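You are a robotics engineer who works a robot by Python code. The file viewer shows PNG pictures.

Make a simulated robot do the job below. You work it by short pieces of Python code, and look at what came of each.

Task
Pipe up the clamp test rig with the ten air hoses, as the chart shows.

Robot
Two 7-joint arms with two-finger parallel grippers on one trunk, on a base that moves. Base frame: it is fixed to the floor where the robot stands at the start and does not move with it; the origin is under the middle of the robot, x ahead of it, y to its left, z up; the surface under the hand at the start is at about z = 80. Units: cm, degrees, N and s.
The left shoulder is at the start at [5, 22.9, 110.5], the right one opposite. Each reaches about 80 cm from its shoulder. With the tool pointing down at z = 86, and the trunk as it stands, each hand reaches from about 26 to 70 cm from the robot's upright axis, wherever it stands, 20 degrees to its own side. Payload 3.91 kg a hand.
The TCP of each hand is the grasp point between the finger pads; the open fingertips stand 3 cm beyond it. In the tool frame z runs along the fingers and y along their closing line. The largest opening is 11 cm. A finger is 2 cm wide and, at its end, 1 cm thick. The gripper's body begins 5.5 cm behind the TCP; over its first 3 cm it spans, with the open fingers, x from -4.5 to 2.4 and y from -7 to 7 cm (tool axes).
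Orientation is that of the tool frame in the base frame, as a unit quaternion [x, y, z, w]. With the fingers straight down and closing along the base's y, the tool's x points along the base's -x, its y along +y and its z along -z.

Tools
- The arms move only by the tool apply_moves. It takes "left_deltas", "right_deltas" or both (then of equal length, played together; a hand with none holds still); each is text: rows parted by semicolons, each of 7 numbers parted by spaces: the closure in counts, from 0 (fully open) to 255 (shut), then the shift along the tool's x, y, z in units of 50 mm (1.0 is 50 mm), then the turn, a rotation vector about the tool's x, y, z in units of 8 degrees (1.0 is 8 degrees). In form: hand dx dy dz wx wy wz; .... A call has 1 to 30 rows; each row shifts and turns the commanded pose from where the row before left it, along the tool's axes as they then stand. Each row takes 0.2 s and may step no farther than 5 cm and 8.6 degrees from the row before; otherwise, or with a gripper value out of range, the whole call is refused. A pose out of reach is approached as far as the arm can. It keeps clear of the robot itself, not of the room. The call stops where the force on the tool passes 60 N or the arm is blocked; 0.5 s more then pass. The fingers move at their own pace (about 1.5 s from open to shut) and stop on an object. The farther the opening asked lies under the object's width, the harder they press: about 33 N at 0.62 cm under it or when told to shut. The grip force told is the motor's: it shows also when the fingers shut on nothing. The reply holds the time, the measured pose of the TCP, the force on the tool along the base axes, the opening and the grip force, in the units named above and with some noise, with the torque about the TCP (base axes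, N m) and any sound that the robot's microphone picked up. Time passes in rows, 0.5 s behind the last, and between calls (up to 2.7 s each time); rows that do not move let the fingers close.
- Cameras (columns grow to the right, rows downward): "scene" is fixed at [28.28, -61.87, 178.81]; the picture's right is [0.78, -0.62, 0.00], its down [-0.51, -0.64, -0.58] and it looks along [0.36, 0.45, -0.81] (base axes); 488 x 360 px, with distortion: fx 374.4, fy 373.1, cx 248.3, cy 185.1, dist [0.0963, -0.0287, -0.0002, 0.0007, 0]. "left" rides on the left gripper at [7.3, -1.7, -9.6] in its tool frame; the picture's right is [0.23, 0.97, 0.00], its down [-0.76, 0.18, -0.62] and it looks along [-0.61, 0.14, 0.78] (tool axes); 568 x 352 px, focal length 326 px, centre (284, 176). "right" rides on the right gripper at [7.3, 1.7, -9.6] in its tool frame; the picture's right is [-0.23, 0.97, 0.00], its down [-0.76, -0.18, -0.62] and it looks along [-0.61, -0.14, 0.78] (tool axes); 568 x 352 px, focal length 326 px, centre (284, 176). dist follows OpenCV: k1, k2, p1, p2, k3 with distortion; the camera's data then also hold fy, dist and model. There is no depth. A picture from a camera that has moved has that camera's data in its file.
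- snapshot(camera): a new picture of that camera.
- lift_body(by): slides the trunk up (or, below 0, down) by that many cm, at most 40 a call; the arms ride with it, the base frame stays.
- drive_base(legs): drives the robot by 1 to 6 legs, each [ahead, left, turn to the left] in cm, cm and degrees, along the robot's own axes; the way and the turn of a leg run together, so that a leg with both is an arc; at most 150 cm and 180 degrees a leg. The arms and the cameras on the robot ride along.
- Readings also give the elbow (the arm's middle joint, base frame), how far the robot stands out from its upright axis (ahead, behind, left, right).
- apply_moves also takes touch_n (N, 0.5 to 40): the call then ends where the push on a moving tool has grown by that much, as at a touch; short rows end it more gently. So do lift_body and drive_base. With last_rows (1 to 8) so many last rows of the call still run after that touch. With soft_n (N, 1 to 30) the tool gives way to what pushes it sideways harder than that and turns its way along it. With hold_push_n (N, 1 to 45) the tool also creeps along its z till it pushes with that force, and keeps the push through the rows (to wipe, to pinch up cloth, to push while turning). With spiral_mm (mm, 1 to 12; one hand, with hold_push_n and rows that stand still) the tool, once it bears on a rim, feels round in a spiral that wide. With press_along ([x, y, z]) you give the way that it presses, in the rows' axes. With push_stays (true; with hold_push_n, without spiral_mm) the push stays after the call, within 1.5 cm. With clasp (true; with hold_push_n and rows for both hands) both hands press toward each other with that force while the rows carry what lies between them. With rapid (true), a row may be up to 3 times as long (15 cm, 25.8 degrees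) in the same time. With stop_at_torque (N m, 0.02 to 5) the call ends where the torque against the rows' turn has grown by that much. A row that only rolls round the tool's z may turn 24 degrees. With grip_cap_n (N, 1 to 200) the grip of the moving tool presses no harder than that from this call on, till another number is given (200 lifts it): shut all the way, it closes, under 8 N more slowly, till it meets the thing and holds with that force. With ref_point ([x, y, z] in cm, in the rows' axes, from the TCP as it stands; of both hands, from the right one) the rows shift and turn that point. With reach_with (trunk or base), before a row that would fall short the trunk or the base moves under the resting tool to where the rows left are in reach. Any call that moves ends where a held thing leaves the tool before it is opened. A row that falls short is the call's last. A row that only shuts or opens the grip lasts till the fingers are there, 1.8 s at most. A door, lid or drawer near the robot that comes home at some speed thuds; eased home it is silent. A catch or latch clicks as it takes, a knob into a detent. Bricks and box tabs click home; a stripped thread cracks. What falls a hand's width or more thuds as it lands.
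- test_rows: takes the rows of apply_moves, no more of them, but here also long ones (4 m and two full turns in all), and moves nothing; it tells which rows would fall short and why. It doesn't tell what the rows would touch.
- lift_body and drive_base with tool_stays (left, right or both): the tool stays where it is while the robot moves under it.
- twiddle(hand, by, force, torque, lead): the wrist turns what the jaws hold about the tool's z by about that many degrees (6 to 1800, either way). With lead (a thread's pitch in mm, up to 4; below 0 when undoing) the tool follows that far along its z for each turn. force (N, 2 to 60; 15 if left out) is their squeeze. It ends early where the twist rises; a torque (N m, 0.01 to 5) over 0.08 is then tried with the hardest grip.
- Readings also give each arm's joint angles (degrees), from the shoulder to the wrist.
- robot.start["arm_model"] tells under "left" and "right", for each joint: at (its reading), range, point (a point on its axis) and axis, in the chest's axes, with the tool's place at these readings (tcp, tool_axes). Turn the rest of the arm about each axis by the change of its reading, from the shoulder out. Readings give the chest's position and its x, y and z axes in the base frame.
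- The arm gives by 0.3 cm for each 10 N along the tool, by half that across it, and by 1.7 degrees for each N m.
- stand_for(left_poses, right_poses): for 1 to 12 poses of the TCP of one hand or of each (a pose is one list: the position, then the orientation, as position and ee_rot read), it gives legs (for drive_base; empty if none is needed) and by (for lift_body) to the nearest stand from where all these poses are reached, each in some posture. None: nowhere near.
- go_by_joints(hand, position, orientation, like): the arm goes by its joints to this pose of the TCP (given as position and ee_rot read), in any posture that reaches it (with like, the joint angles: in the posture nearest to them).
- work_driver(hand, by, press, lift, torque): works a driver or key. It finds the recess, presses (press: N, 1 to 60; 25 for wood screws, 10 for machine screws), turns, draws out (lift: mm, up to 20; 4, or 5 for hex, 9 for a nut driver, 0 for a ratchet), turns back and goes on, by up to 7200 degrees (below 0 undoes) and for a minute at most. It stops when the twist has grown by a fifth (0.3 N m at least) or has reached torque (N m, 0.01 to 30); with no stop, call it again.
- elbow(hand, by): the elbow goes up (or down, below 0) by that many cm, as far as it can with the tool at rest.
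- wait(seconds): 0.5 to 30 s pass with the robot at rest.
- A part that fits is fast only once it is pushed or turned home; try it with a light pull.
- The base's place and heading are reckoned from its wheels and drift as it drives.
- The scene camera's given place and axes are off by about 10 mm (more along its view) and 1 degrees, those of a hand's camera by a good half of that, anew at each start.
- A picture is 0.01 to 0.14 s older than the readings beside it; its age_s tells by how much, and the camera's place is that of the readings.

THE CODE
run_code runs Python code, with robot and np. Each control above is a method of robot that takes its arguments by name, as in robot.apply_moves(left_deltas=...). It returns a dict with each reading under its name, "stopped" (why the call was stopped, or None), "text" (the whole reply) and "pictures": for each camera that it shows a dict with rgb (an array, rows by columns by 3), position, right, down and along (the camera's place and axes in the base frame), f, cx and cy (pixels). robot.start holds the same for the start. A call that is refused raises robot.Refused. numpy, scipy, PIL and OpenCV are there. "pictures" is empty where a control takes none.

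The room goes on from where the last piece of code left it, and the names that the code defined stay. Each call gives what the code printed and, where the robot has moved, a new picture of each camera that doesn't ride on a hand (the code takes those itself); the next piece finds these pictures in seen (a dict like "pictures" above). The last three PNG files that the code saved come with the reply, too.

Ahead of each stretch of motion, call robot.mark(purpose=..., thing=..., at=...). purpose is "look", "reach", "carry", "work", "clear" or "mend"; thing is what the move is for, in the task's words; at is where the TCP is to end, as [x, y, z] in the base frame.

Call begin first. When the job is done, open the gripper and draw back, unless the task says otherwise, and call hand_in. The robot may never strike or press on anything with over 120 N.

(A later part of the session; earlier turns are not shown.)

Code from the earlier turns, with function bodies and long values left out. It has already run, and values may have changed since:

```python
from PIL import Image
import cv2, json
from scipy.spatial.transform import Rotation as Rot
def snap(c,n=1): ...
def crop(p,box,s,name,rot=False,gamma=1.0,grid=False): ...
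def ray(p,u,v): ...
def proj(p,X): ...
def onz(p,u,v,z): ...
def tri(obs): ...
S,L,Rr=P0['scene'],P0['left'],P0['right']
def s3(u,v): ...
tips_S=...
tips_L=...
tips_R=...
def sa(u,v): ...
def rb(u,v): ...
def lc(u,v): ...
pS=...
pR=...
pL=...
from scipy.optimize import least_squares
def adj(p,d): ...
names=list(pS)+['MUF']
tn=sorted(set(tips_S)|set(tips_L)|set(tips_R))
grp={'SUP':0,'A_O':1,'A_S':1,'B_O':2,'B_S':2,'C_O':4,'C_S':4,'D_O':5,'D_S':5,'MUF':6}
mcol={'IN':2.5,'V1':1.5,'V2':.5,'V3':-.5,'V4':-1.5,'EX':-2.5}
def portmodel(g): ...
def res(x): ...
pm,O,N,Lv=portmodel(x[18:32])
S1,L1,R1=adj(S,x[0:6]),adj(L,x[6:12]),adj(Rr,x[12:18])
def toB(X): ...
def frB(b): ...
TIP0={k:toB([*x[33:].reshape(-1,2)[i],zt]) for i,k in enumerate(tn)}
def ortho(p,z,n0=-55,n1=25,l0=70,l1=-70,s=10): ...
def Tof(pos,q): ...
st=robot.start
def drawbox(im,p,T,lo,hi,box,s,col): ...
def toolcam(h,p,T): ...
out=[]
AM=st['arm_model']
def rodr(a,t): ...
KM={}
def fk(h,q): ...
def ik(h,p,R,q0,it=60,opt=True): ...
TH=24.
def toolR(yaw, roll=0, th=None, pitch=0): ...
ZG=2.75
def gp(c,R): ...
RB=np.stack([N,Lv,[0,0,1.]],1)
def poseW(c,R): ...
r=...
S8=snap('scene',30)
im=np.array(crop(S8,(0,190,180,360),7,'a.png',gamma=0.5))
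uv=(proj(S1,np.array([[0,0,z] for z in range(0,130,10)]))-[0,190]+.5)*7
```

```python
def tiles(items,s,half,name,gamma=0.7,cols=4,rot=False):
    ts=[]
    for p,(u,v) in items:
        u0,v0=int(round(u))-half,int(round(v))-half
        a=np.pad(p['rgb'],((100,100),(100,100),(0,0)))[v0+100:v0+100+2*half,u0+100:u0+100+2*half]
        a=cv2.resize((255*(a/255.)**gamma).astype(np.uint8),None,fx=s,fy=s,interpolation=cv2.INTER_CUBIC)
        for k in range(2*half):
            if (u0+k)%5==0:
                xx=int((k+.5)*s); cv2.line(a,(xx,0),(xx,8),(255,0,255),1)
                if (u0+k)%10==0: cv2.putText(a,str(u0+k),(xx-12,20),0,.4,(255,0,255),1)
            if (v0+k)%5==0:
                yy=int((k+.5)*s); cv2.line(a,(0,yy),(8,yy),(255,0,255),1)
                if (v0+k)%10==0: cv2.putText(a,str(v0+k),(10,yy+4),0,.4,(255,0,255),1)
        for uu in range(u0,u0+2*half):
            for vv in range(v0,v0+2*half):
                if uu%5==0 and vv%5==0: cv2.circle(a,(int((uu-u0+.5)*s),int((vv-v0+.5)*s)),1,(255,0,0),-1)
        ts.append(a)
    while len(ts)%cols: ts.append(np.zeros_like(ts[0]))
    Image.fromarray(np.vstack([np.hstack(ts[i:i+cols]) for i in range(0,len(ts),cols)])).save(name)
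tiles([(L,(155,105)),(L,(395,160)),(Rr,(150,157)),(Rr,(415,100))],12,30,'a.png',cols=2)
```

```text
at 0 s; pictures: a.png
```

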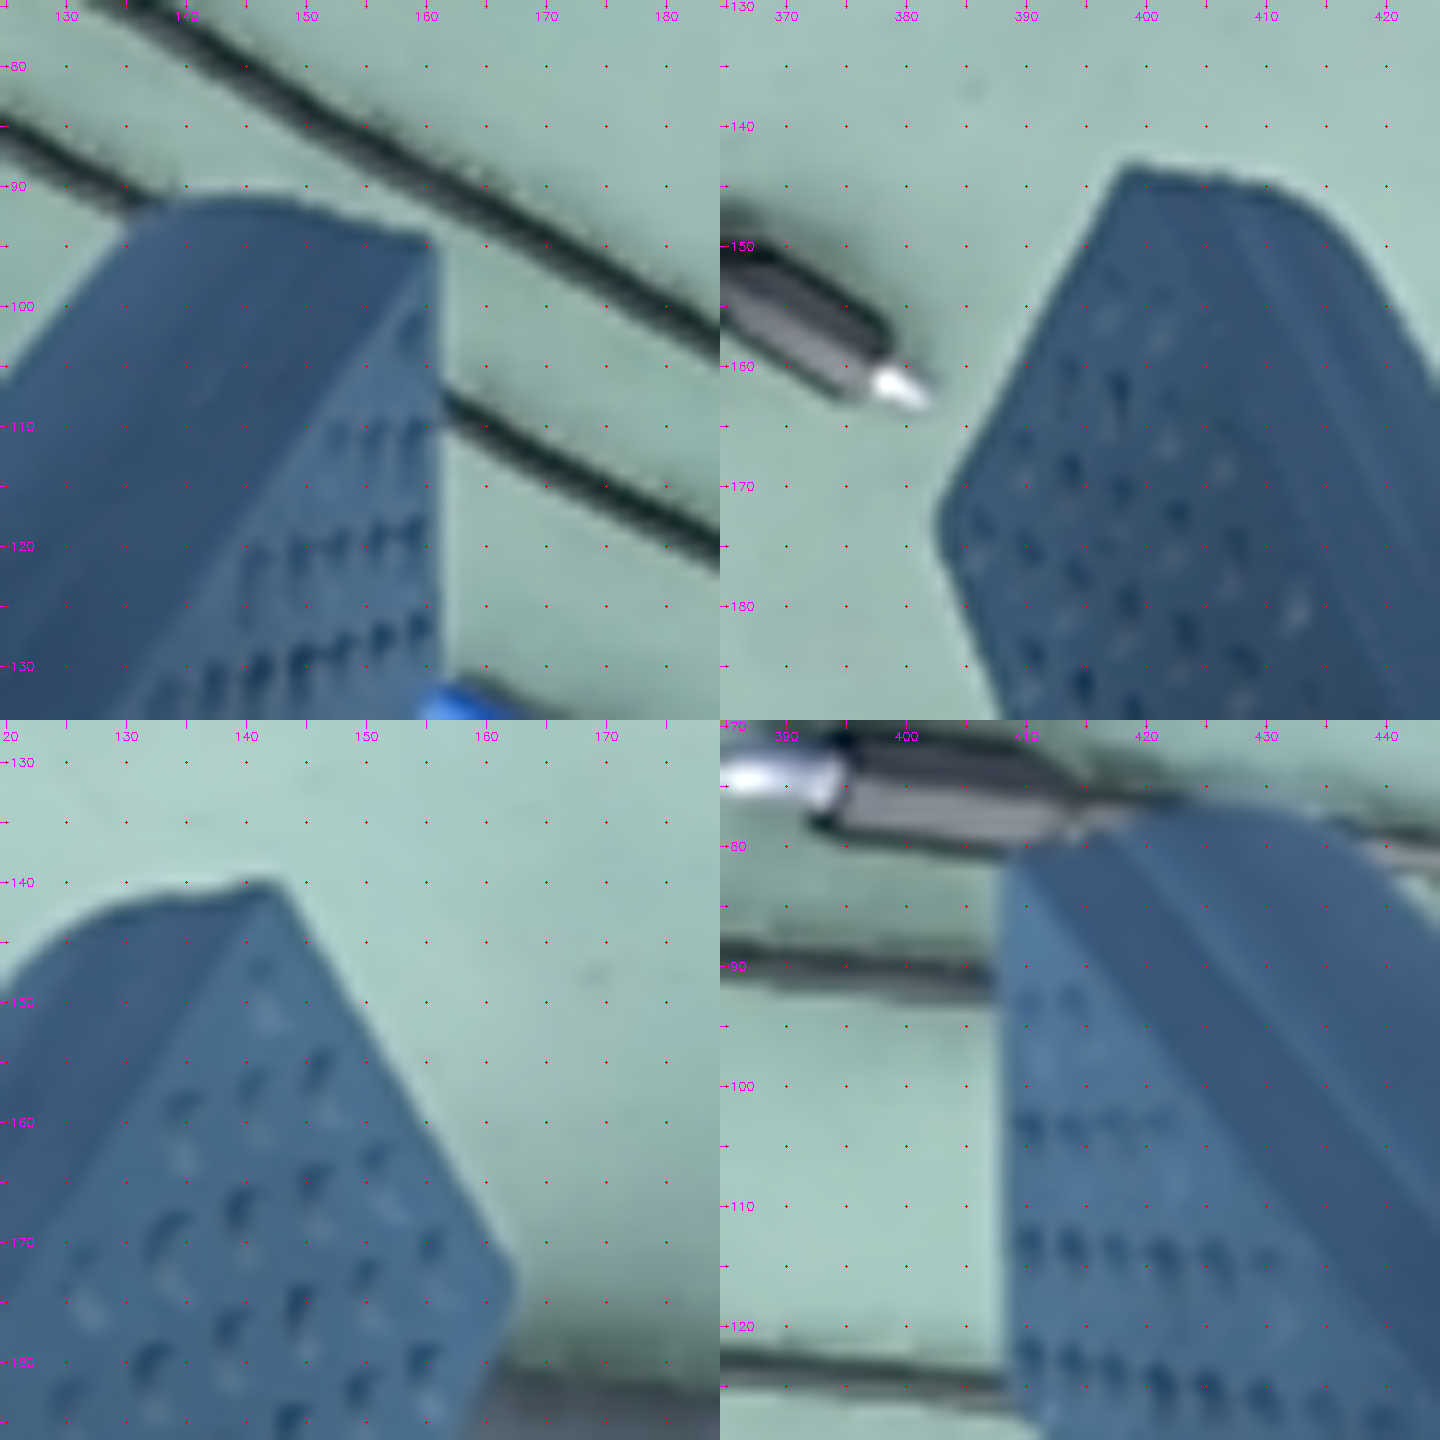

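```python
for h in('left','right'):
    ps=[robot.snapshot(camera=h)['pictures'][h] for i in range(8)]
    print(h,np.mean([p['position'] for p in ps],0),np.std([p['position'] for p in ps],0).round(3),np.std([p['along'] for p in ps],0)*1000, [round(p['age_s'],2) for p in ps])
    print(ps[0]['right'].tolist(),ps[0]['down'].tolist(),ps[0]['along'].tolist(),ps[0]['position'].tolist())
r=robot.test_rows(left_deltas='0 0 0 0.2 0 0 0'); print(r)
```

```text
left [ 41.87   6.29 128.91] [0. 0. 0.] [0. 0. 0.] [0.04, 0.04, 0.04, 0.04, 0.04, 0.04, 0.04, 0.04]
[-0.2292, 0.9734, 0.0002] [0.7598, 0.1788, 0.6251] [0.6084, 0.1435, -0.7806] [41.87, 6.29, 128.91]
right [ 28.36 -35.88 129.86] [0. 0. 0.] [0. 0. 0.] [0.02, 0.02, 0.02, 0.02, 0.02, 0.02, 0.02, 0.02]
[0.2272, 0.9739, 0.0009] [0.7616, -0.1782, 0.6232] [0.6069, -0.141, -0.7821] [28.36, -35.88, 129.86]
{'stopped': None, 'text': 'every row is in reach', 'every row is in reach': '', 'pictures': {}}
at 0 s; pictures: scene
```

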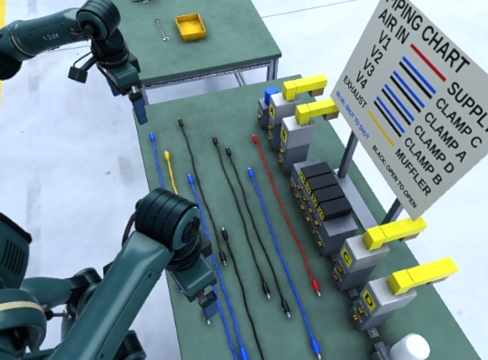

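```python
NOM={}
for h,sg in(('left',-1),('right',1)):
    al=np.array([-0.6075,-0.1423*sg,0.7814]); rt=np.array([-0.2282*sg,0.9736,0]); al/=np.linalg.norm(al); rt-=al*(rt@al); rt/=np.linalg.norm(rt)
    NOM[h]=dict(position=np.array([7.3,1.7*sg,-9.6]),right=rt,down=np.cross(al,rt),along=al,f=326.1,cx=284.,cy=176.)
CUR={}; LOG=[]; CL={'left':0,'right':0}
def upd(r,show=True):
    LOG.append({k:v for k,v in r.items() if k!='pictures'})
    for h in('left','right'):
        if h+'_position' in r: CUR[h]=Tof(r[h+'_position'],r[h+'_ee_rot'])
    if show: rep(r)
    return r
def eul(R):
    # yaw, pitch, roll of the plug frame in the bench frame
    Q=RB.T@R@toolR(0).T; y,p,ro=Rot.from_matrix(Q).as_euler('ZYX',degrees=True); return np.array([y,-p,-ro])
def rep(r):
    print('t',r.get('time'),'stopped',r.get('stopped'),'base',r.get('robot x, y, heading'),'chest z',r.get('chest position',[0,0,0])[2])
    for h in('left','right'):
        if h+'_position' in r:
            T=CUR[h]; print(' ',h,'G',toB(T[:3,3]+ZG*T[:3,2]),'ypr',eul(T[:3,:3]).round(1),'F',RB.T@np.array(r[h+'_wrist_force']),'open',r[h+'_opening'],r[h+'_gripper_force'],'q',np.round(r[h+'_joint angles']).astype(int))
    known=('time','left_','right_','trunk travel','robot x','stands out','chest ')
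    ex=[ln for ln in r['text'].split('\n') if not ln.startswith(known)]
    if ex: print('  ',ex)
upd(st)
tgt=frB([-68,17,0]); d=tgt[:2]-np.array([0.18,-0.23]); a=np.arctan2(N[1],N[0])
leg=Rot.from_euler('z',-a/2).apply([*d,0])[:2]*(a/2)/np.sin(a/2)
print(tgt,leg,np.degrees(a))
robot.mark(purpose='reach',thing='red hose',at=[float(v) for v in frB([-19,25,119.3])])
r=upd(robot.drive_base(legs=[[float(leg[0]),float(leg[1]),float(np.degrees(a))]]))
print(r['text'], list(r['pictures']))
P1={c:snap(c) for c in ['scene','left','right']}; T1=dict(CUR)
for h in('left','right'):
    c=toolcam(h,P1[h],CUR[h]); print(h,c['position'],c['right'],c['along'])
    crop(P1[h],(0,0,568,352),3,h+'.png',rot=True,gamma=.85)
```

```text
t 0.0 stopped None base [0.18, -0.23, -0.0] chest z 110.55
  left G [-40.03  22.72 116.56] ypr [ 21.3 -23.9   0. ] F [-1.21  0.07 -0.5 ] open 10.99 0.1 q [ 121   15  -87   63  -67  112 -127]
  right G [-36.05 -24.5  117.7 ] ypr [ 21.3 -24.    0. ] F [ 0.15  0.17 -0.1 ] open 11.0 0.0 q [  -6  127   31   94  -50  106 -158]
[20.96 12.75  0.  ] [18.13 16.7 ] -21.3134431176143
t 2.4 stopped None base [21.34, 13.38, -22.1] chest z 110.47
  left G [-18.85  24.82 116.57] ypr [ -0.7 -23.9  -0. ] F [-0.31  0.52 -0.1 ] open 10.99 0.1 q [ 121   15  -87   63  -67  112 -127]
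  right G [-32.94 -20.53 117.71] ypr [ -0.7 -24.    0. ] F [ 1.11 -0.1  -0.6 ] open 11.0 0.2 q [  -6  127   31   94  -50  106 -158]
time: 2.4
left_position: [69.59, 2.17, 119.32]
left_ee_rot: [0.191, 0.982, 0.0, 0.001]
left_wrist_force: [-0.1, 0.6, -0.1]
left_wrist_torque: [0.02, 0.02, -0.05]
left_opening: 10.99
left_gripper_force: 0.1
left_joint angles: [120.7, 14.8, -87.1, 62.7, -67.2, 112.4, -126.7]
left_elbow: [60.67, 28.4, 126.33]
right_position: [39.98, -34.95, 120.46]
right_ee_rot: [0.191, 0.982, 0.0, 0.0]
right_wrist_force: [1.0, -0.5, -0.6]
right_wrist_torque: [-0.01, -0.02, -0.02]
right_opening: 11.0
right_gripper_force: 0.2
right_joint angles: [-6.1, 127.3, 31.3, 93.9, -49.6, 106.1, -157.5]
right_elbow: [11.51, -33.42, 129.63]
trunk travel left (down, up): [-32.5, 17.8]
robot x, y, heading: [21.34, 13.38, -22.1]
stands out: [53.8, 29.5, 35.4, 54.1]
chest position: [20.99, 13.16, 110.47]
chest axes: [[0.9265, -0.3762, -0.0001], [0.3762, 0.9265, -0.0002], [0.0002, 0.0001, 1.0]] []
left [ 7.21 -1.81 -9.51] [0.23 0.97 0.  ] [-0.61  0.14  0.78]
right [ 7.31  1.63 -9.4 ] [-0.23  0.97 -0.  ] [-0.61 -0.14  0.78]
at 2 s; pictures: scene, left.png, right.png
```

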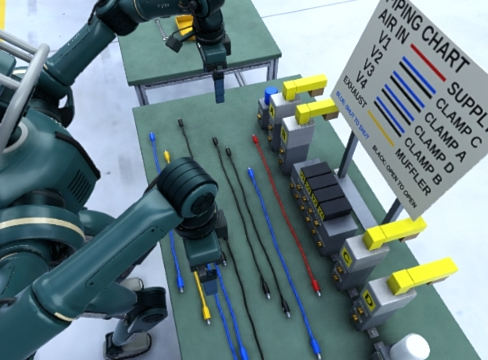

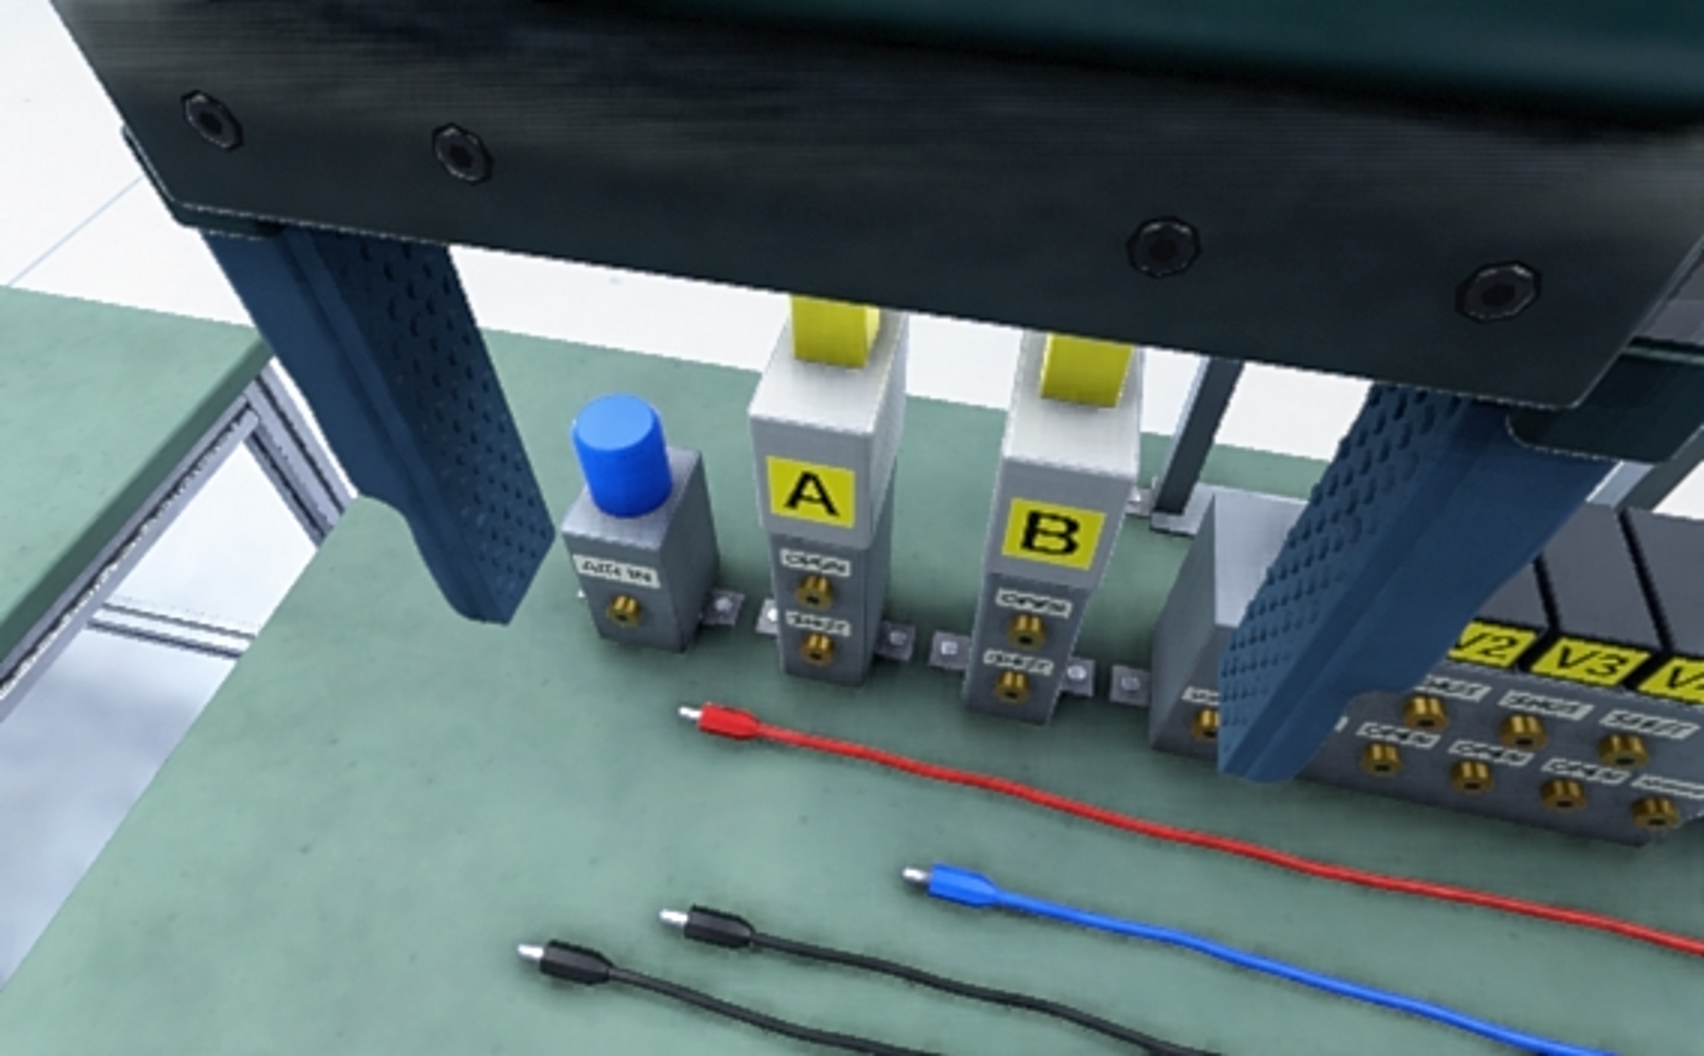

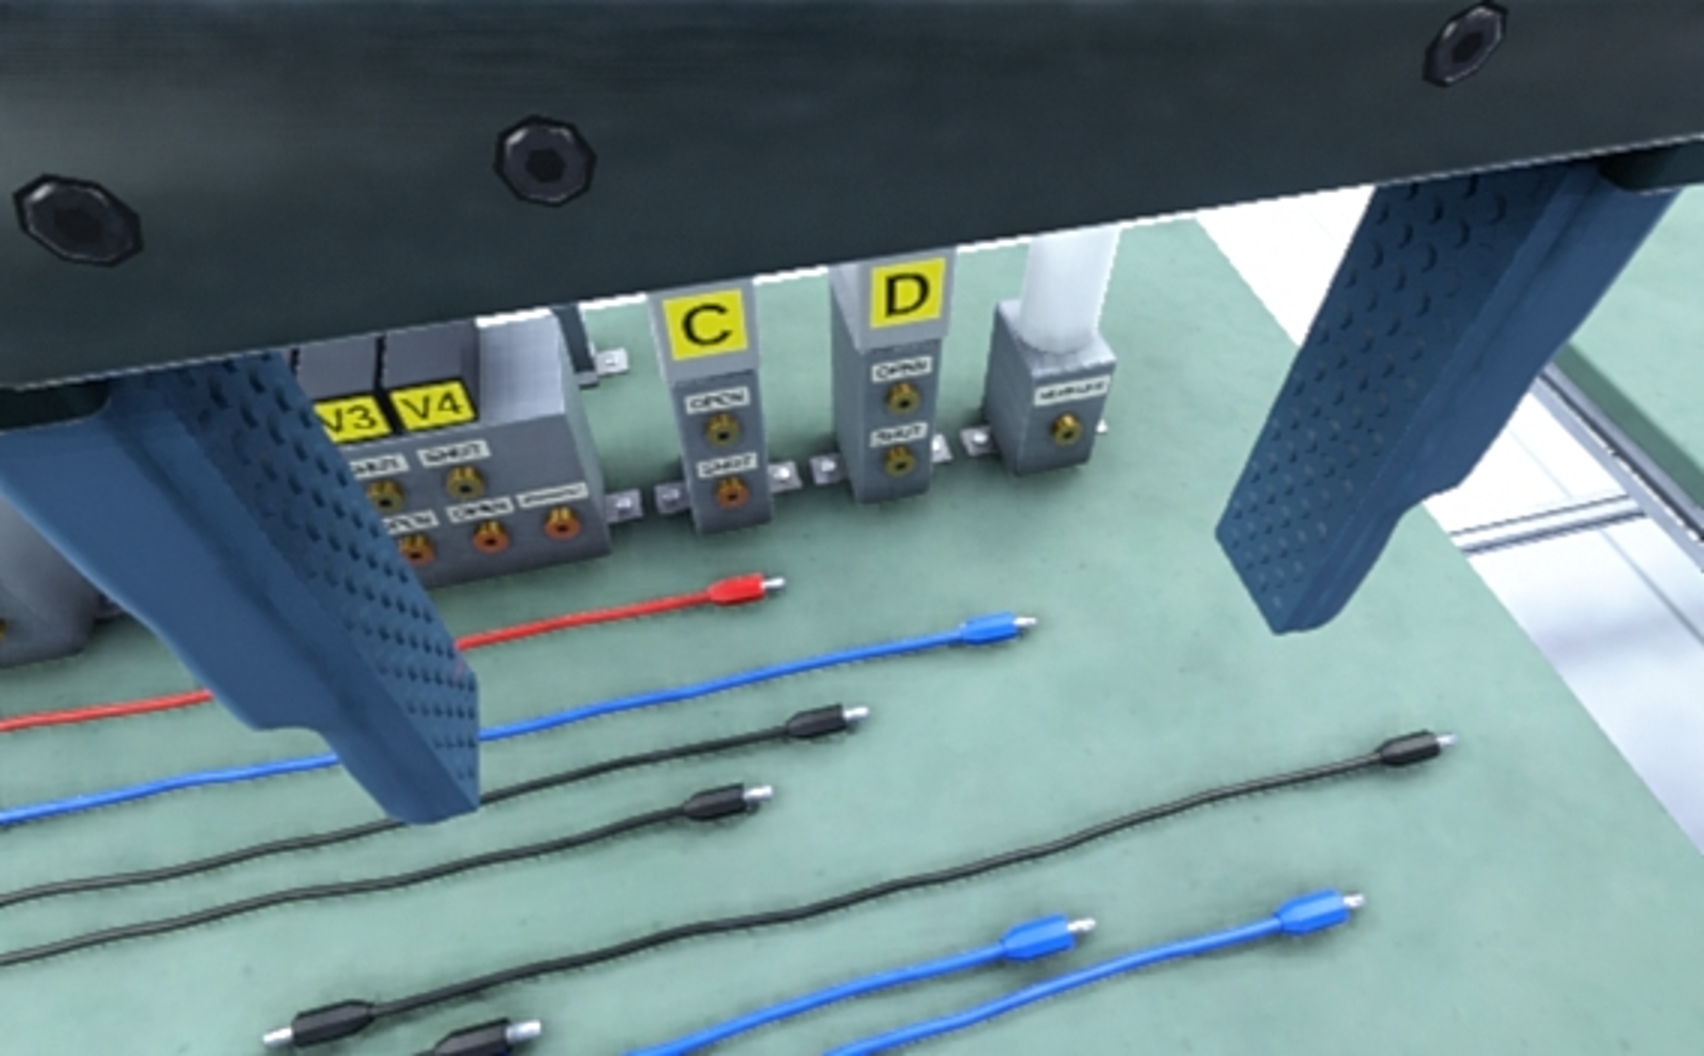

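```python
def r3(u,v): return ((1703-u+.5)/3-.5,(1055-v+.5)/3-.5)
def hole(p,uv,rad=2.5):
    g=p['rgb'].astype(float); g=g[...,0]*.6+g[...,1]*.4
    u,v=uv
    for it in range(3):
        R=int(np.ceil(rad))+1; u0,v0=int(round(u)),int(round(v))
        U,V=np.meshgrid(np.arange(u0-R,u0+R+1),np.arange(v0-R,v0+R+1)); w=g[V,U]
        m=np.hypot(U-u,V-v)<=rad; lo=w[m].min(); hi=np.percentile(w[m],80)
        ww=np.clip((lo+.6*(hi-lo))-w,0,None)*m; u,v=(ww*U).sum()/ww.sum(),(ww*V).sum()/ww.sum()
    return (u,v)
pL1={'SUP':(622,614),'A_O':(813,597),'A_S':(816,653),'B_O':(1024,634),'B_S':(1011,690),'V2S':(1425,716),'V3S':(1523,735),'V4S':(1623,754),'V2O':(1381,762),'V3O':(1471,779),'V4O':(1563,798),'EXH':(1655,816)}
tL1={'redL':(678,712),'blue4L':(903,874),'blk4L':(659,916),'blk3L':(517,951)}
pR1={'V3S':(385,500),'V4S':(465,486),'V4O':(491,541),'EXH':(562,527),'C_O':(722,433),'C_S':(731,497),'D_O':(903,402),'D_S':(899,464),'MUF':(1066,431)}
tR1={'redR':(786,582),'blue4R':(1037,622),'blk4R':(869,712),'blk3R':(773,791),'blk2R':(1456,739),'blk2L':(263,1039),'blk1R':(541,1027),'blue2R':(1096,923),'blue3R':(1364,900)}
IM=[]  # images for the adjustment: cam, pic, stance, {feature:(u,v)}
def addim(cam,p,stance,ports={},tips={},sp=.3,stp=.6): IM.append(dict(cam=cam,p=p,st=stance,ports=dict(ports),tips=dict(tips),sp=sp,stp=stp))
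addim('scene',S,0,{k:sa(*v) for k,v in pS.items()},{k:s3(*v) for k,v in tips_S.items()},.6,.8)
addim('left',L,0,{k:hole(L,lc(*v)) for k,v in pL.items()},{k:s3(*v) for k,v in tips_L.items()})
addim('right',Rr,0,{k:hole(Rr,rb(*v)) for k,v in pR.items()},{k:s3(*v) for k,v in tips_R.items()})
addim('left',P1['left'],1,{k:hole(P1['left'],r3(*v)) for k,v in pL1.items()},{k:r3(*v) for k,v in tL1.items()})
addim('right',P1['right'],1,{k:hole(P1['right'],r3(*v)) for k,v in pR1.items()},{k:r3(*v) for k,v in tR1.items()})
FING={'left':[((1,-5.5,3),(161.0,94.3)),((-1,-5.5,3),(161.5,134.5)),((1,5.5,3),(398.0,142.9)),((-1,5.5,3),(382.2,173.0))],
      'right':[((1,-5.5,3),(142.5,139.4)),((-1,-5.5,3),(163.1,174.0)),((1,5.5,3),(407.8,80.3)),((-1,5.5,3),(408.2,126))]}
def cadj(p,d):
    # correction in the camera's own axes
    A=np.stack([p['right'],p['down'],p['along']],1); U,_,Vt=np.linalg.svd(A); A=U@Vt
    B=A@Rot.from_rotvec(np.radians(d[3:6])).as_matrix()
    return dict(p,position=np.array(p['position'])+A@d[:3],right=B[:,0],down=B[:,1],along=B[:,2])
for h in NOM: NOM[h]['position']=np.array([7.25,1.7*(1 if h=='right' else -1),-9.52])
PN=list(names)
def ports_of(g):
    zl,dzc,dzm,pitch=g[:4]; ls=g[4:10]; out={}
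    for k in PN:
        if k in grp:
            gi=grp[k]; out[k]=np.array([0,ls[gi if gi<3 else gi-1],zl+(dzc if k.endswith('_O') else 0)])
        else: out[k]=np.array([0,mcol[k[:2]]*pitch,zl+(dzm if k.endswith('S') else 0)])
    return out
def b2w(f,b):
    b=np.asarray(b,float); c,s=np.cos(f[2]),np.sin(f[2])
    return np.stack([f[0]+c*b[...,0]-s*b[...,1],f[1]+s*b[...,0]+c*b[...,1],b[...,2]],-1)
def unpack(x,ns):
    i=0; o={}
    for k,n in(('scene',6),('left',6),('right',6),('g',10),('zt',1),('fw',2),('fr',3*ns),('T',2*len(tn)),('im',3*len(IM))):
        o[k]=x[i:i+n]; i+=n
    o['fr']=o['fr'].reshape(-1,3); o['T']=o['T'].reshape(-1,2); o['im']=o['im'].reshape(-1,3); return o
def res2(x,ns,verbose=False):
    o=unpack(x,ns); pm=ports_of(o['g']); r=[]
    for j,im in enumerate(IM):
        c=cadj(im['p'],o[im['cam']]); c['position']=c['position']+o['im'][j]; f=o['fr'][im['st']]
        for k,uv in im['ports'].items():
            e=proj(c,b2w(f,pm[k]))-uv; r+=list(e/im['sp'])
            if verbose and np.abs(e).max()>2*im['sp']: print(j,im['cam'],k,e)
        for k,uv in im['tips'].items():
            e=proj(c,b2w(f,[*o['T'][tn.index(k)],o['zt'][0]]))-uv; r+=list(e/im['stp'])
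            if verbose and np.abs(e).max()>2*im['stp']: print(j,im['cam'],k,e)
        r+=list(o['im'][j]/.06)
    for h in('left','right'):
        c=cadj(NOM[h],o[h])
        for X,uv in FING[h]:
            X=np.array(X,float); X[0]*=o['fw'][0]; X[2]=o['fw'][1]
            e=proj(c,X)-uv; r+=list(e/.6)
            if verbose: print(h,X,e)
        r+=list(o[h][:3]/.4)+list(o[h][3:]/.4)
    r+=list(o['scene'][:3]/1.)+list(o['scene'][3:]/.7)+[(o['fw'][0]-1)/.05,(o['fw'][1]-3)/.04]
    return np.array(r)
X0=np.r_[np.zeros(18),83.95,5.4,4.77,4.24,42.5,31.3,20.7,-20.8,-31.4,-42.6,80.3,1,3,[O[0],O[1],np.radians(-21.3)]*2,np.array([TIP0[k][:2] for k in tn]).ravel(),np.zeros(3*len(IM))]
sol=least_squares(res2,X0,args=(2,),loss='soft_l1'); BA=unpack(sol.x,2); res2(sol.x,2,True)
cov=np.linalg.inv(sol.jac.T@sol.jac); sd=unpack(np.sqrt(np.diag(cov)),2)
for k in('scene','left','right','g','zt','fw','fr','im'): print(k,BA[k],'+-',sd[k])
print(np.degrees(BA['fr'][:,2]))
for k,t in zip(tn,BA['T']): print(k,t)
```

```text
left [ 0.98 -5.5   3.  ] [ 0.23 -0.06]
left [-0.98 -5.5   3.  ] [-0.13 -1.66]
left [0.98 5.5  3.  ] [0.37 0.05]
left [-0.98  5.5   3.  ] [-0.63  1.49]
right [ 0.98 -5.5   3.  ] [-0.22 -0.17]
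right [-0.98 -5.5   3.  ] [0.38 0.46]
right [0.98 5.5  3.  ] [0.08 0.36]
right [-0.98  5.5   3.  ] [-0.14 -0.75]
scene [ 1.84  0.87  1.    0.45 -0.62  0.36] +- [0.72 0.6  0.39 0.29 0.34 0.24]
left [ 0.14 -0.19 -0.93  0.01 -0.06  0.16] +- [0.05 0.06 0.06 0.17 0.18 0.11]
right [ 0.48 -0.16  0.76  0.   -0.16  0.34] +- [0.05 0.05 0.05 0.18 0.17 0.1 ]
g [ 83.97   5.34   4.75   4.19  42.15  31.1   20.55 -20.58 -31.14 -42.21] +- [0.28 0.05 0.04 0.02 0.23 0.16 0.1  0.1  0.16 0.24]
zt [80.52] +- [0.27]
fw [0.98 3.  ] +- [0.02 0.04]
fr [[ 77.44 -27.5   -0.37]
 [ 77.27 -27.84  -0.38]] +- [[0.26 0.14 0.  ]
 [0.18 0.14 0.  ]]
im [[ 0.   -0.   -0.  ]
 [ 0.02 -0.02  0.01]
 [-0.03  0.02 -0.  ]
 [-0.01  0.02  0.  ]
 [ 0.01 -0.02 -0.  ]] +- [[0.06 0.06 0.06]
 [0.06 0.06 0.05]
 [0.06 0.06 0.05]
 [0.05 0.06 0.05]
 [0.05 0.06 0.05]]
[-21.16 -21.82]
blk1L [-26.51  53.76]
blk1R [-25.96  -7.13]
blk2L [-23.54   4.99]
blk2R [-23.34 -55.9 ]
blk3L [-16.92  41.54]
blk3R [-17.45 -19.43]
blk4L [-13.88  35.51]
blk4R [-14.17 -25.44]
blue1L [-37.35  50.17]
blue2L [-28.85  27.81]
blue2R [-27.66 -33.16]
blue3L [-30.64  14.56]
blue3R [-29.76 -46.39]
blue4L [-9.26 24.37]
blue4R [-10.84 -36.58]
redL [-3.25 38.25]
redR [ -4.51 -22.74]
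yelL [-34.1   40.02]
yelR [-33.96 -20.96]
at 2 s; pictures: none, as the robot has not moved
```

```python
FR=BA['fr'][1].copy(); MNT={h:BA[h].copy() for h in('left','right','scene')}
def setframe(f):
    global FR,O,N,Lv,RB
    FR=np.array(f,float); O=np.array([f[0],f[1],0.]); N=np.array([np.cos(f[2]),np.sin(f[2]),0]); Lv=np.array([-N[1],N[0],0]); RB=np.stack([N,Lv,[0,0,1.]],1)
setframe(FR); PORT=ports_of(BA['g']); TIP={k:np.r_[t,BA['zt']] for k,t in zip(tn,BA['T'])}
HS=('left','right')
def W(c,yaw,roll=0,pitch=0):
    R=toolR(yaw,roll,pitch=pitch); T=np.eye(4); T[:3,:3]=RB@R; T[:3,3]=frB(gp(c,R)); return T
def Gof(T): return toB(T[:3,3]+ZG*T[:3,2])
def cnt(op): return int(round(np.clip(255*(1-op/11.),0,255)))
def chaikin(A,n=4):
    for i in range(n):
        if len(A)<3: break
        B=[A[0]]
        for j in range(len(A)-1):
            if j>0: B.append(.75*A[j]+.25*A[j+1])
            if j<len(A)-2: B.append(.25*A[j]+.75*A[j+1])
        B.append(A[-1]); A=np.array(B)
    return A
def plan(wp,cl={},v=3.5,w=7.5,ramp=2.5,nmin=2,clspan=(0,1),start=None):
    # wp: hand -> list of tool poses; returns rows per hand, and the poses
    start=start or CUR; hs=list(wp); cols=[]; R0={}
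    for h in hs:
        Ts=[start[h]]+list(wp[h]); R0[h]=Rot.from_matrix(Ts[len(Ts)//2][:3,:3])
        cols.append(np.array([np.r_[T[:3,3]+ZG*T[:3,2],(Rot.from_matrix(T[:3,:3])*R0[h].inv()).as_rotvec()] for T in Ts]))
    A=chaikin(np.hstack(cols)); t=np.linspace(0,len(A)-1,(len(A)-1)*8+1); A=np.stack([np.interp(t,np.arange(len(A)),a) for a in A.T],1)
    d=np.diff(A,axis=0); c=np.max([np.maximum(np.linalg.norm(d[:,6*i:6*i+3],axis=1)/v,np.degrees(np.linalg.norm(d[:,6*i+3:6*i+6],axis=1))/w) for i in range(len(hs))],0)
    s=np.r_[0,np.cumsum(c+1e-9)]; n=max(nmin,int(np.ceil(s[-1])))
    while True:
        k=np.arange(n)+.5; sp=np.minimum(1,np.minimum(k,n-k)/ramp) if ramp else np.ones(n)
        if sp.sum()>=s[-1]: break
        n+=1
    ss=np.cumsum(sp)/sp.sum()*s[-1]; B=np.stack([np.interp(ss,s,a) for a in A.T],1)
    rows={}; poses={}
    for i,h in enumerate(hs):
        T=start[h]; rr=[]; pp=[]
        for j in range(n):
            Tn=np.eye(4); Tn[:3,:3]=(Rot.from_rotvec(B[j,6*i+3:6*i+6])*R0[h]).as_matrix(); Tn[:3,3]=B[j,6*i:6*i+3]-ZG*Tn[:3,2]
            D=np.linalg.inv(T)@Tn; c1=cl.get(h,CL[h]); f=np.clip(((j+1)/n-clspan[0])/max(1e-6,clspan[1]-clspan[0]),0,1)
            rr.append([round(CL[h]+(c1-CL[h])*f),*(D[:3,3]/5),*(np.degrees(Rot.from_matrix(D[:3,:3]).as_rotvec())/8)]); T=Tn; pp.append(Tn)
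        rows[h]=rr; poses[h]=pp
    return rows,poses
def txt(rows): return {h+'_deltas':'; '.join('%d '%r[0]+' '.join('%.5f'%a for a in r[1:]) for r in rr) for h,rr in rows.items()}
def test(rows):
    t=robot.test_rows(**txt(rows))['text']; print('rows',len(next(iter(rows.values()))),t); return t=='every row is in reach'
def go(rows,show=True,**kw):
    r=robot.apply_moves(**txt(rows),**kw)
    for h,rr in rows.items(): CL[h]=rr[-1][0]
    return upd(r,show)
def mark(p,thing,T): robot.mark(purpose=p,thing=thing,at=[round(float(v),1) for v in T[:3,3]])
def look(h):
    p=robot.snapshot(camera=h)['pictures'][h]; return p
def cal(h,p): return cadj(p,MNT[h])
ZP=80.6
wp={'left':[W((-17,28,99),70,pitch=-5),W((-8,31,ZP+6),90)],'right':[W((-19,-16,100),-68,pitch=-6),W((-8,-15.5,ZP+6),-90)]}
rows,ps=plan(wp,{'left':cnt(7.6),'right':cnt(5.0)})
test(rows)
for h in HS:
    for T in ps[h][::3]: print(h,Gof(T),eul(T[:3,:3]))
```

```text
rows 17 right hand would fall short: row 15, 16, 17 (row 15: joint 1, 2 at its end (1 is at the shoulder); short by 3.0 cm and 4.0 degrees; another posture of the arm reaches the last pose; with reach_with the robot looks for a place from which the rows are in reach)
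left [-18.26  25.07 116.22] [  1.29 -23.56  -0.27]
left [-17.93  25.84 111.71] [ 19.99 -18.86  -2.53]
left [-17.45  26.75 106.41] [ 40.78 -12.95  -3.06]
left [-16.32  27.82 100.55] [61.21 -7.24 -1.75]
left [-12.77  29.39  93.3 ] [78.87 -2.77 -0.34]
left [-8.35 30.88 87.08] [89.23 -0.19 -0.03]
right [-31.72 -20.37 117.36] [ -1.61 -23.68   0.23]
right [-28.39 -19.22 112.81] [-19.67 -19.2    2.32]
right [-24.45 -17.91 107.46] [-39.8  -13.58   2.82]
right [-19.97 -16.65 101.48] [-59.78  -8.03   1.66]
right [-13.92 -15.8   93.83] [-77.84  -3.3    0.4 ]
right [ -8.42 -15.52  87.12] [-89.15  -0.23   0.04]
at 2 s; pictures: scene
```

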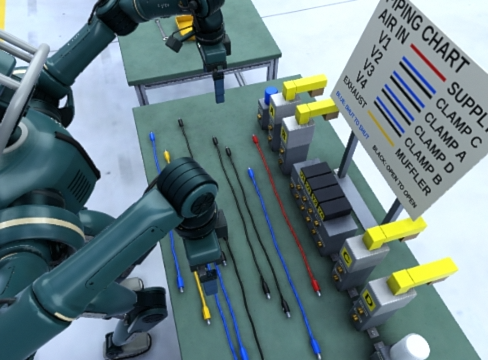

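```python
def chestT(r=None):
    r=r or LOG[-1]; T=np.eye(4); T[:3,:3]=np.array(r['chest axes']).T; T[:3,3]=r['chest position']; return T
def ikW(h,T,q0,it=100):
    D=np.linalg.inv(chestT())@T; return ik(h,D[:3,3],Rot.from_matrix(D[:3,:3]).as_matrix(),q0,it)
rng=np.random.default_rng(0)
for T in (W((-17,-16,97),-72,pitch=-5),W((-8,-15.5,ZP+6),-90),W((-1.3,10.6,84),0)):
    sols=[]
    for i in range(14):
        q0=rng.uniform(*KM['right']['rng'].T); q,e,mg,el=ikW('right',T,q0)
        if e<.05 and not any(np.abs(q-s).max()<8 for s in sols): sols.append(q); print(q.round(0),mg.min().round(0),el)
    print()
```

```text
[-50. 138.  46.  95. -80.  81. -67.] 9.0 [ 24.31 -42.63  14.23]
[ 117.   48. -115.   95.  -90.   92.  -66.] 23.0 [ 24.94 -44.79   9.38]
[-50. 138.  46.  95. 100. -81. 113.] 9.0 [ 24.31 -42.65  14.21]

[  60.  -13.   26.   60.  125.  104. -114.] 10.0 [ 32.07 -16.57 -13.85]
[ 105.  -22.  133.   60.   32.   59. -105.] 1.0 [ 33.6  -12.66   6.48]
[  96.   29. -111.   60.   83.  -89.  121.] 26.0 [ 33.02 -36.12   2.18]
[  96.   29. -111.   60.  -97.   89.  -59.] 26.0 [ 33.04 -36.06   2.33]

[ 83.  11. -90.  58.  66. -69.  51.] 34.0 [ 35.56 -26.78  -3.94]
at 2 s; pictures: none, as the robot has not moved
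```

```python
Tm=W((-19,-16,100),-68,pitch=-6)
q1,e,mg,el=ikW('right',Tm,[117,48,-115,95,-90,92,-66]); print(q1,e)
q0=np.array(LOG[-1]['right_joint angles']); C=chestT()
for s in np.linspace(0,1,11):
    P,R,pts,_=fk('right',q0+(q1-q0)*s); print(round(s,1),toB(C[:3,:3]@P+C[:3,3]),RB.T@C[:3,:3]@R[:,2],'elbow',toB(C[:3,:3]@pts[3]+C[:3,3]))
```

```text
[ 123.33   51.01 -116.11   99.35  -86.69   94.09  -69.34] 3.083604299088459e-14
0.0 [-32.   -20.46 120.38] [ 0. -0. -1.] elbow [-58.94 -29.82 129.8 ]
0.1 [-33.97 -26.66 118.16] [ 0.05  0.07 -1.  ] elbow [-62.72 -32.42 126.43]
0.2 [-35.2  -30.65 114.24] [ 0.08  0.16 -0.98] elbow [-64.82 -34.47 122.16]
0.3 [-35.03 -32.13 109.49] [ 0.09  0.25 -0.96] elbow [-65.05 -35.89 117.66]
0.4 [-33.4  -31.24 104.95] [ 0.08  0.32 -0.95] elbow [-63.47 -36.66 113.66]
0.5 [-30.77 -28.45 101.42] [ 0.04  0.35 -0.94] elbow [-60.44 -36.76 110.8 ]
0.6 [-27.8  -24.55  99.26] [ 0.01  0.33 -0.94] elbow [-56.5  -36.21 109.54]
0.7 [-25.03 -20.46  98.44] [-0.02  0.26 -0.97] elbow [-52.31 -35.08 110.1 ]
0.8 [-22.73 -17.08  98.75] [-0.01  0.12 -0.99] elbow [-48.57 -33.41 112.45]
0.9 [-20.85 -15.18 100.08] [ 0.04 -0.07 -1.  ] elbow [-45.9  -31.3  116.32]
1.0 [-19.32 -15.21 102.62] [ 0.12 -0.29 -0.95] elbow [-44.77 -28.82 121.23]
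at 2 s; pictures: none, as the robot has not moved
```

```python
TL,TR=W((-8,31,ZP+6),90),W((-8,-15.5,ZP+6),-90)
mark('reach','red hose',TR)
r=upd(robot.go_by_joints(hand='right',position=[float(v) for v in Tm[:3,3]],orientation=[float(v) for v in Rot.from_matrix(Tm[:3,:3]).as_quat()],like=[float(v) for v in q1]))
wp={'left':[W((-17,28,99),70,pitch=-5),TL],'right':[W((-14,-15.8,93.5),-79,pitch=-3),TR]}
rows,ps=plan(wp,{'left':cnt(7.6),'right':cnt(5.0)})
if test(rows):
    r=go(rows); print(list(r['pictures']))
    P2={h:look(h) for h in HS}
    for h in HS:
        c=toolcam(h,P2[h],CUR[h]); print(h,c['position'])
        crop(P2[h],(0,0,568,352),3,h+'.png',rot=True,gamma=.85)
```

```text
t 7.1 stopped None base [21.38, 13.39, -22.1] chest z 110.48
  left G [-18.26  25.01 116.58] ypr [ -0.2 -23.9  -0. ] F [1.24 0.39 0.  ] open 10.99 0.1 q [ 121   15  -88   63  -67  112 -127]
  right G [-18.86 -15.93  99.94] ypr [-68.1  -6.2  -0.2] F [-0.11 -0.26  0.3 ] open 11.0 0.0 q [ 120   52 -112   99  -88   96  -69]
rows 16 every row is in reach
t 10.7 stopped None base [21.37, 13.4, -22.1] chest z 110.49
  left G [-8.26 30.98 86.52] ypr [89.9 -0.1  0. ] F [-0.69  0.37  0.1 ] open 7.63 0.1 q [  99    2 -122   49  -80   89  -47]
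  right G [ -8.21 -15.65  86.59] ypr [-89.7   0.3   0. ] F [-0.32 -0.56  0.7 ] open 5.01 0.1 q [  99   28 -118   61  -92   86  -58]
   ["left joints allow a turn about the tool's z of: [120.0, -220.0]", "right joints allow a turn about the tool's z of: [230.0, -110.0]"]
[]
left [ 7.34 -1.91 -9.61]
right [ 7.23  1.83 -9.47]
at 11 s; pictures: scene, left.png, right.png
```

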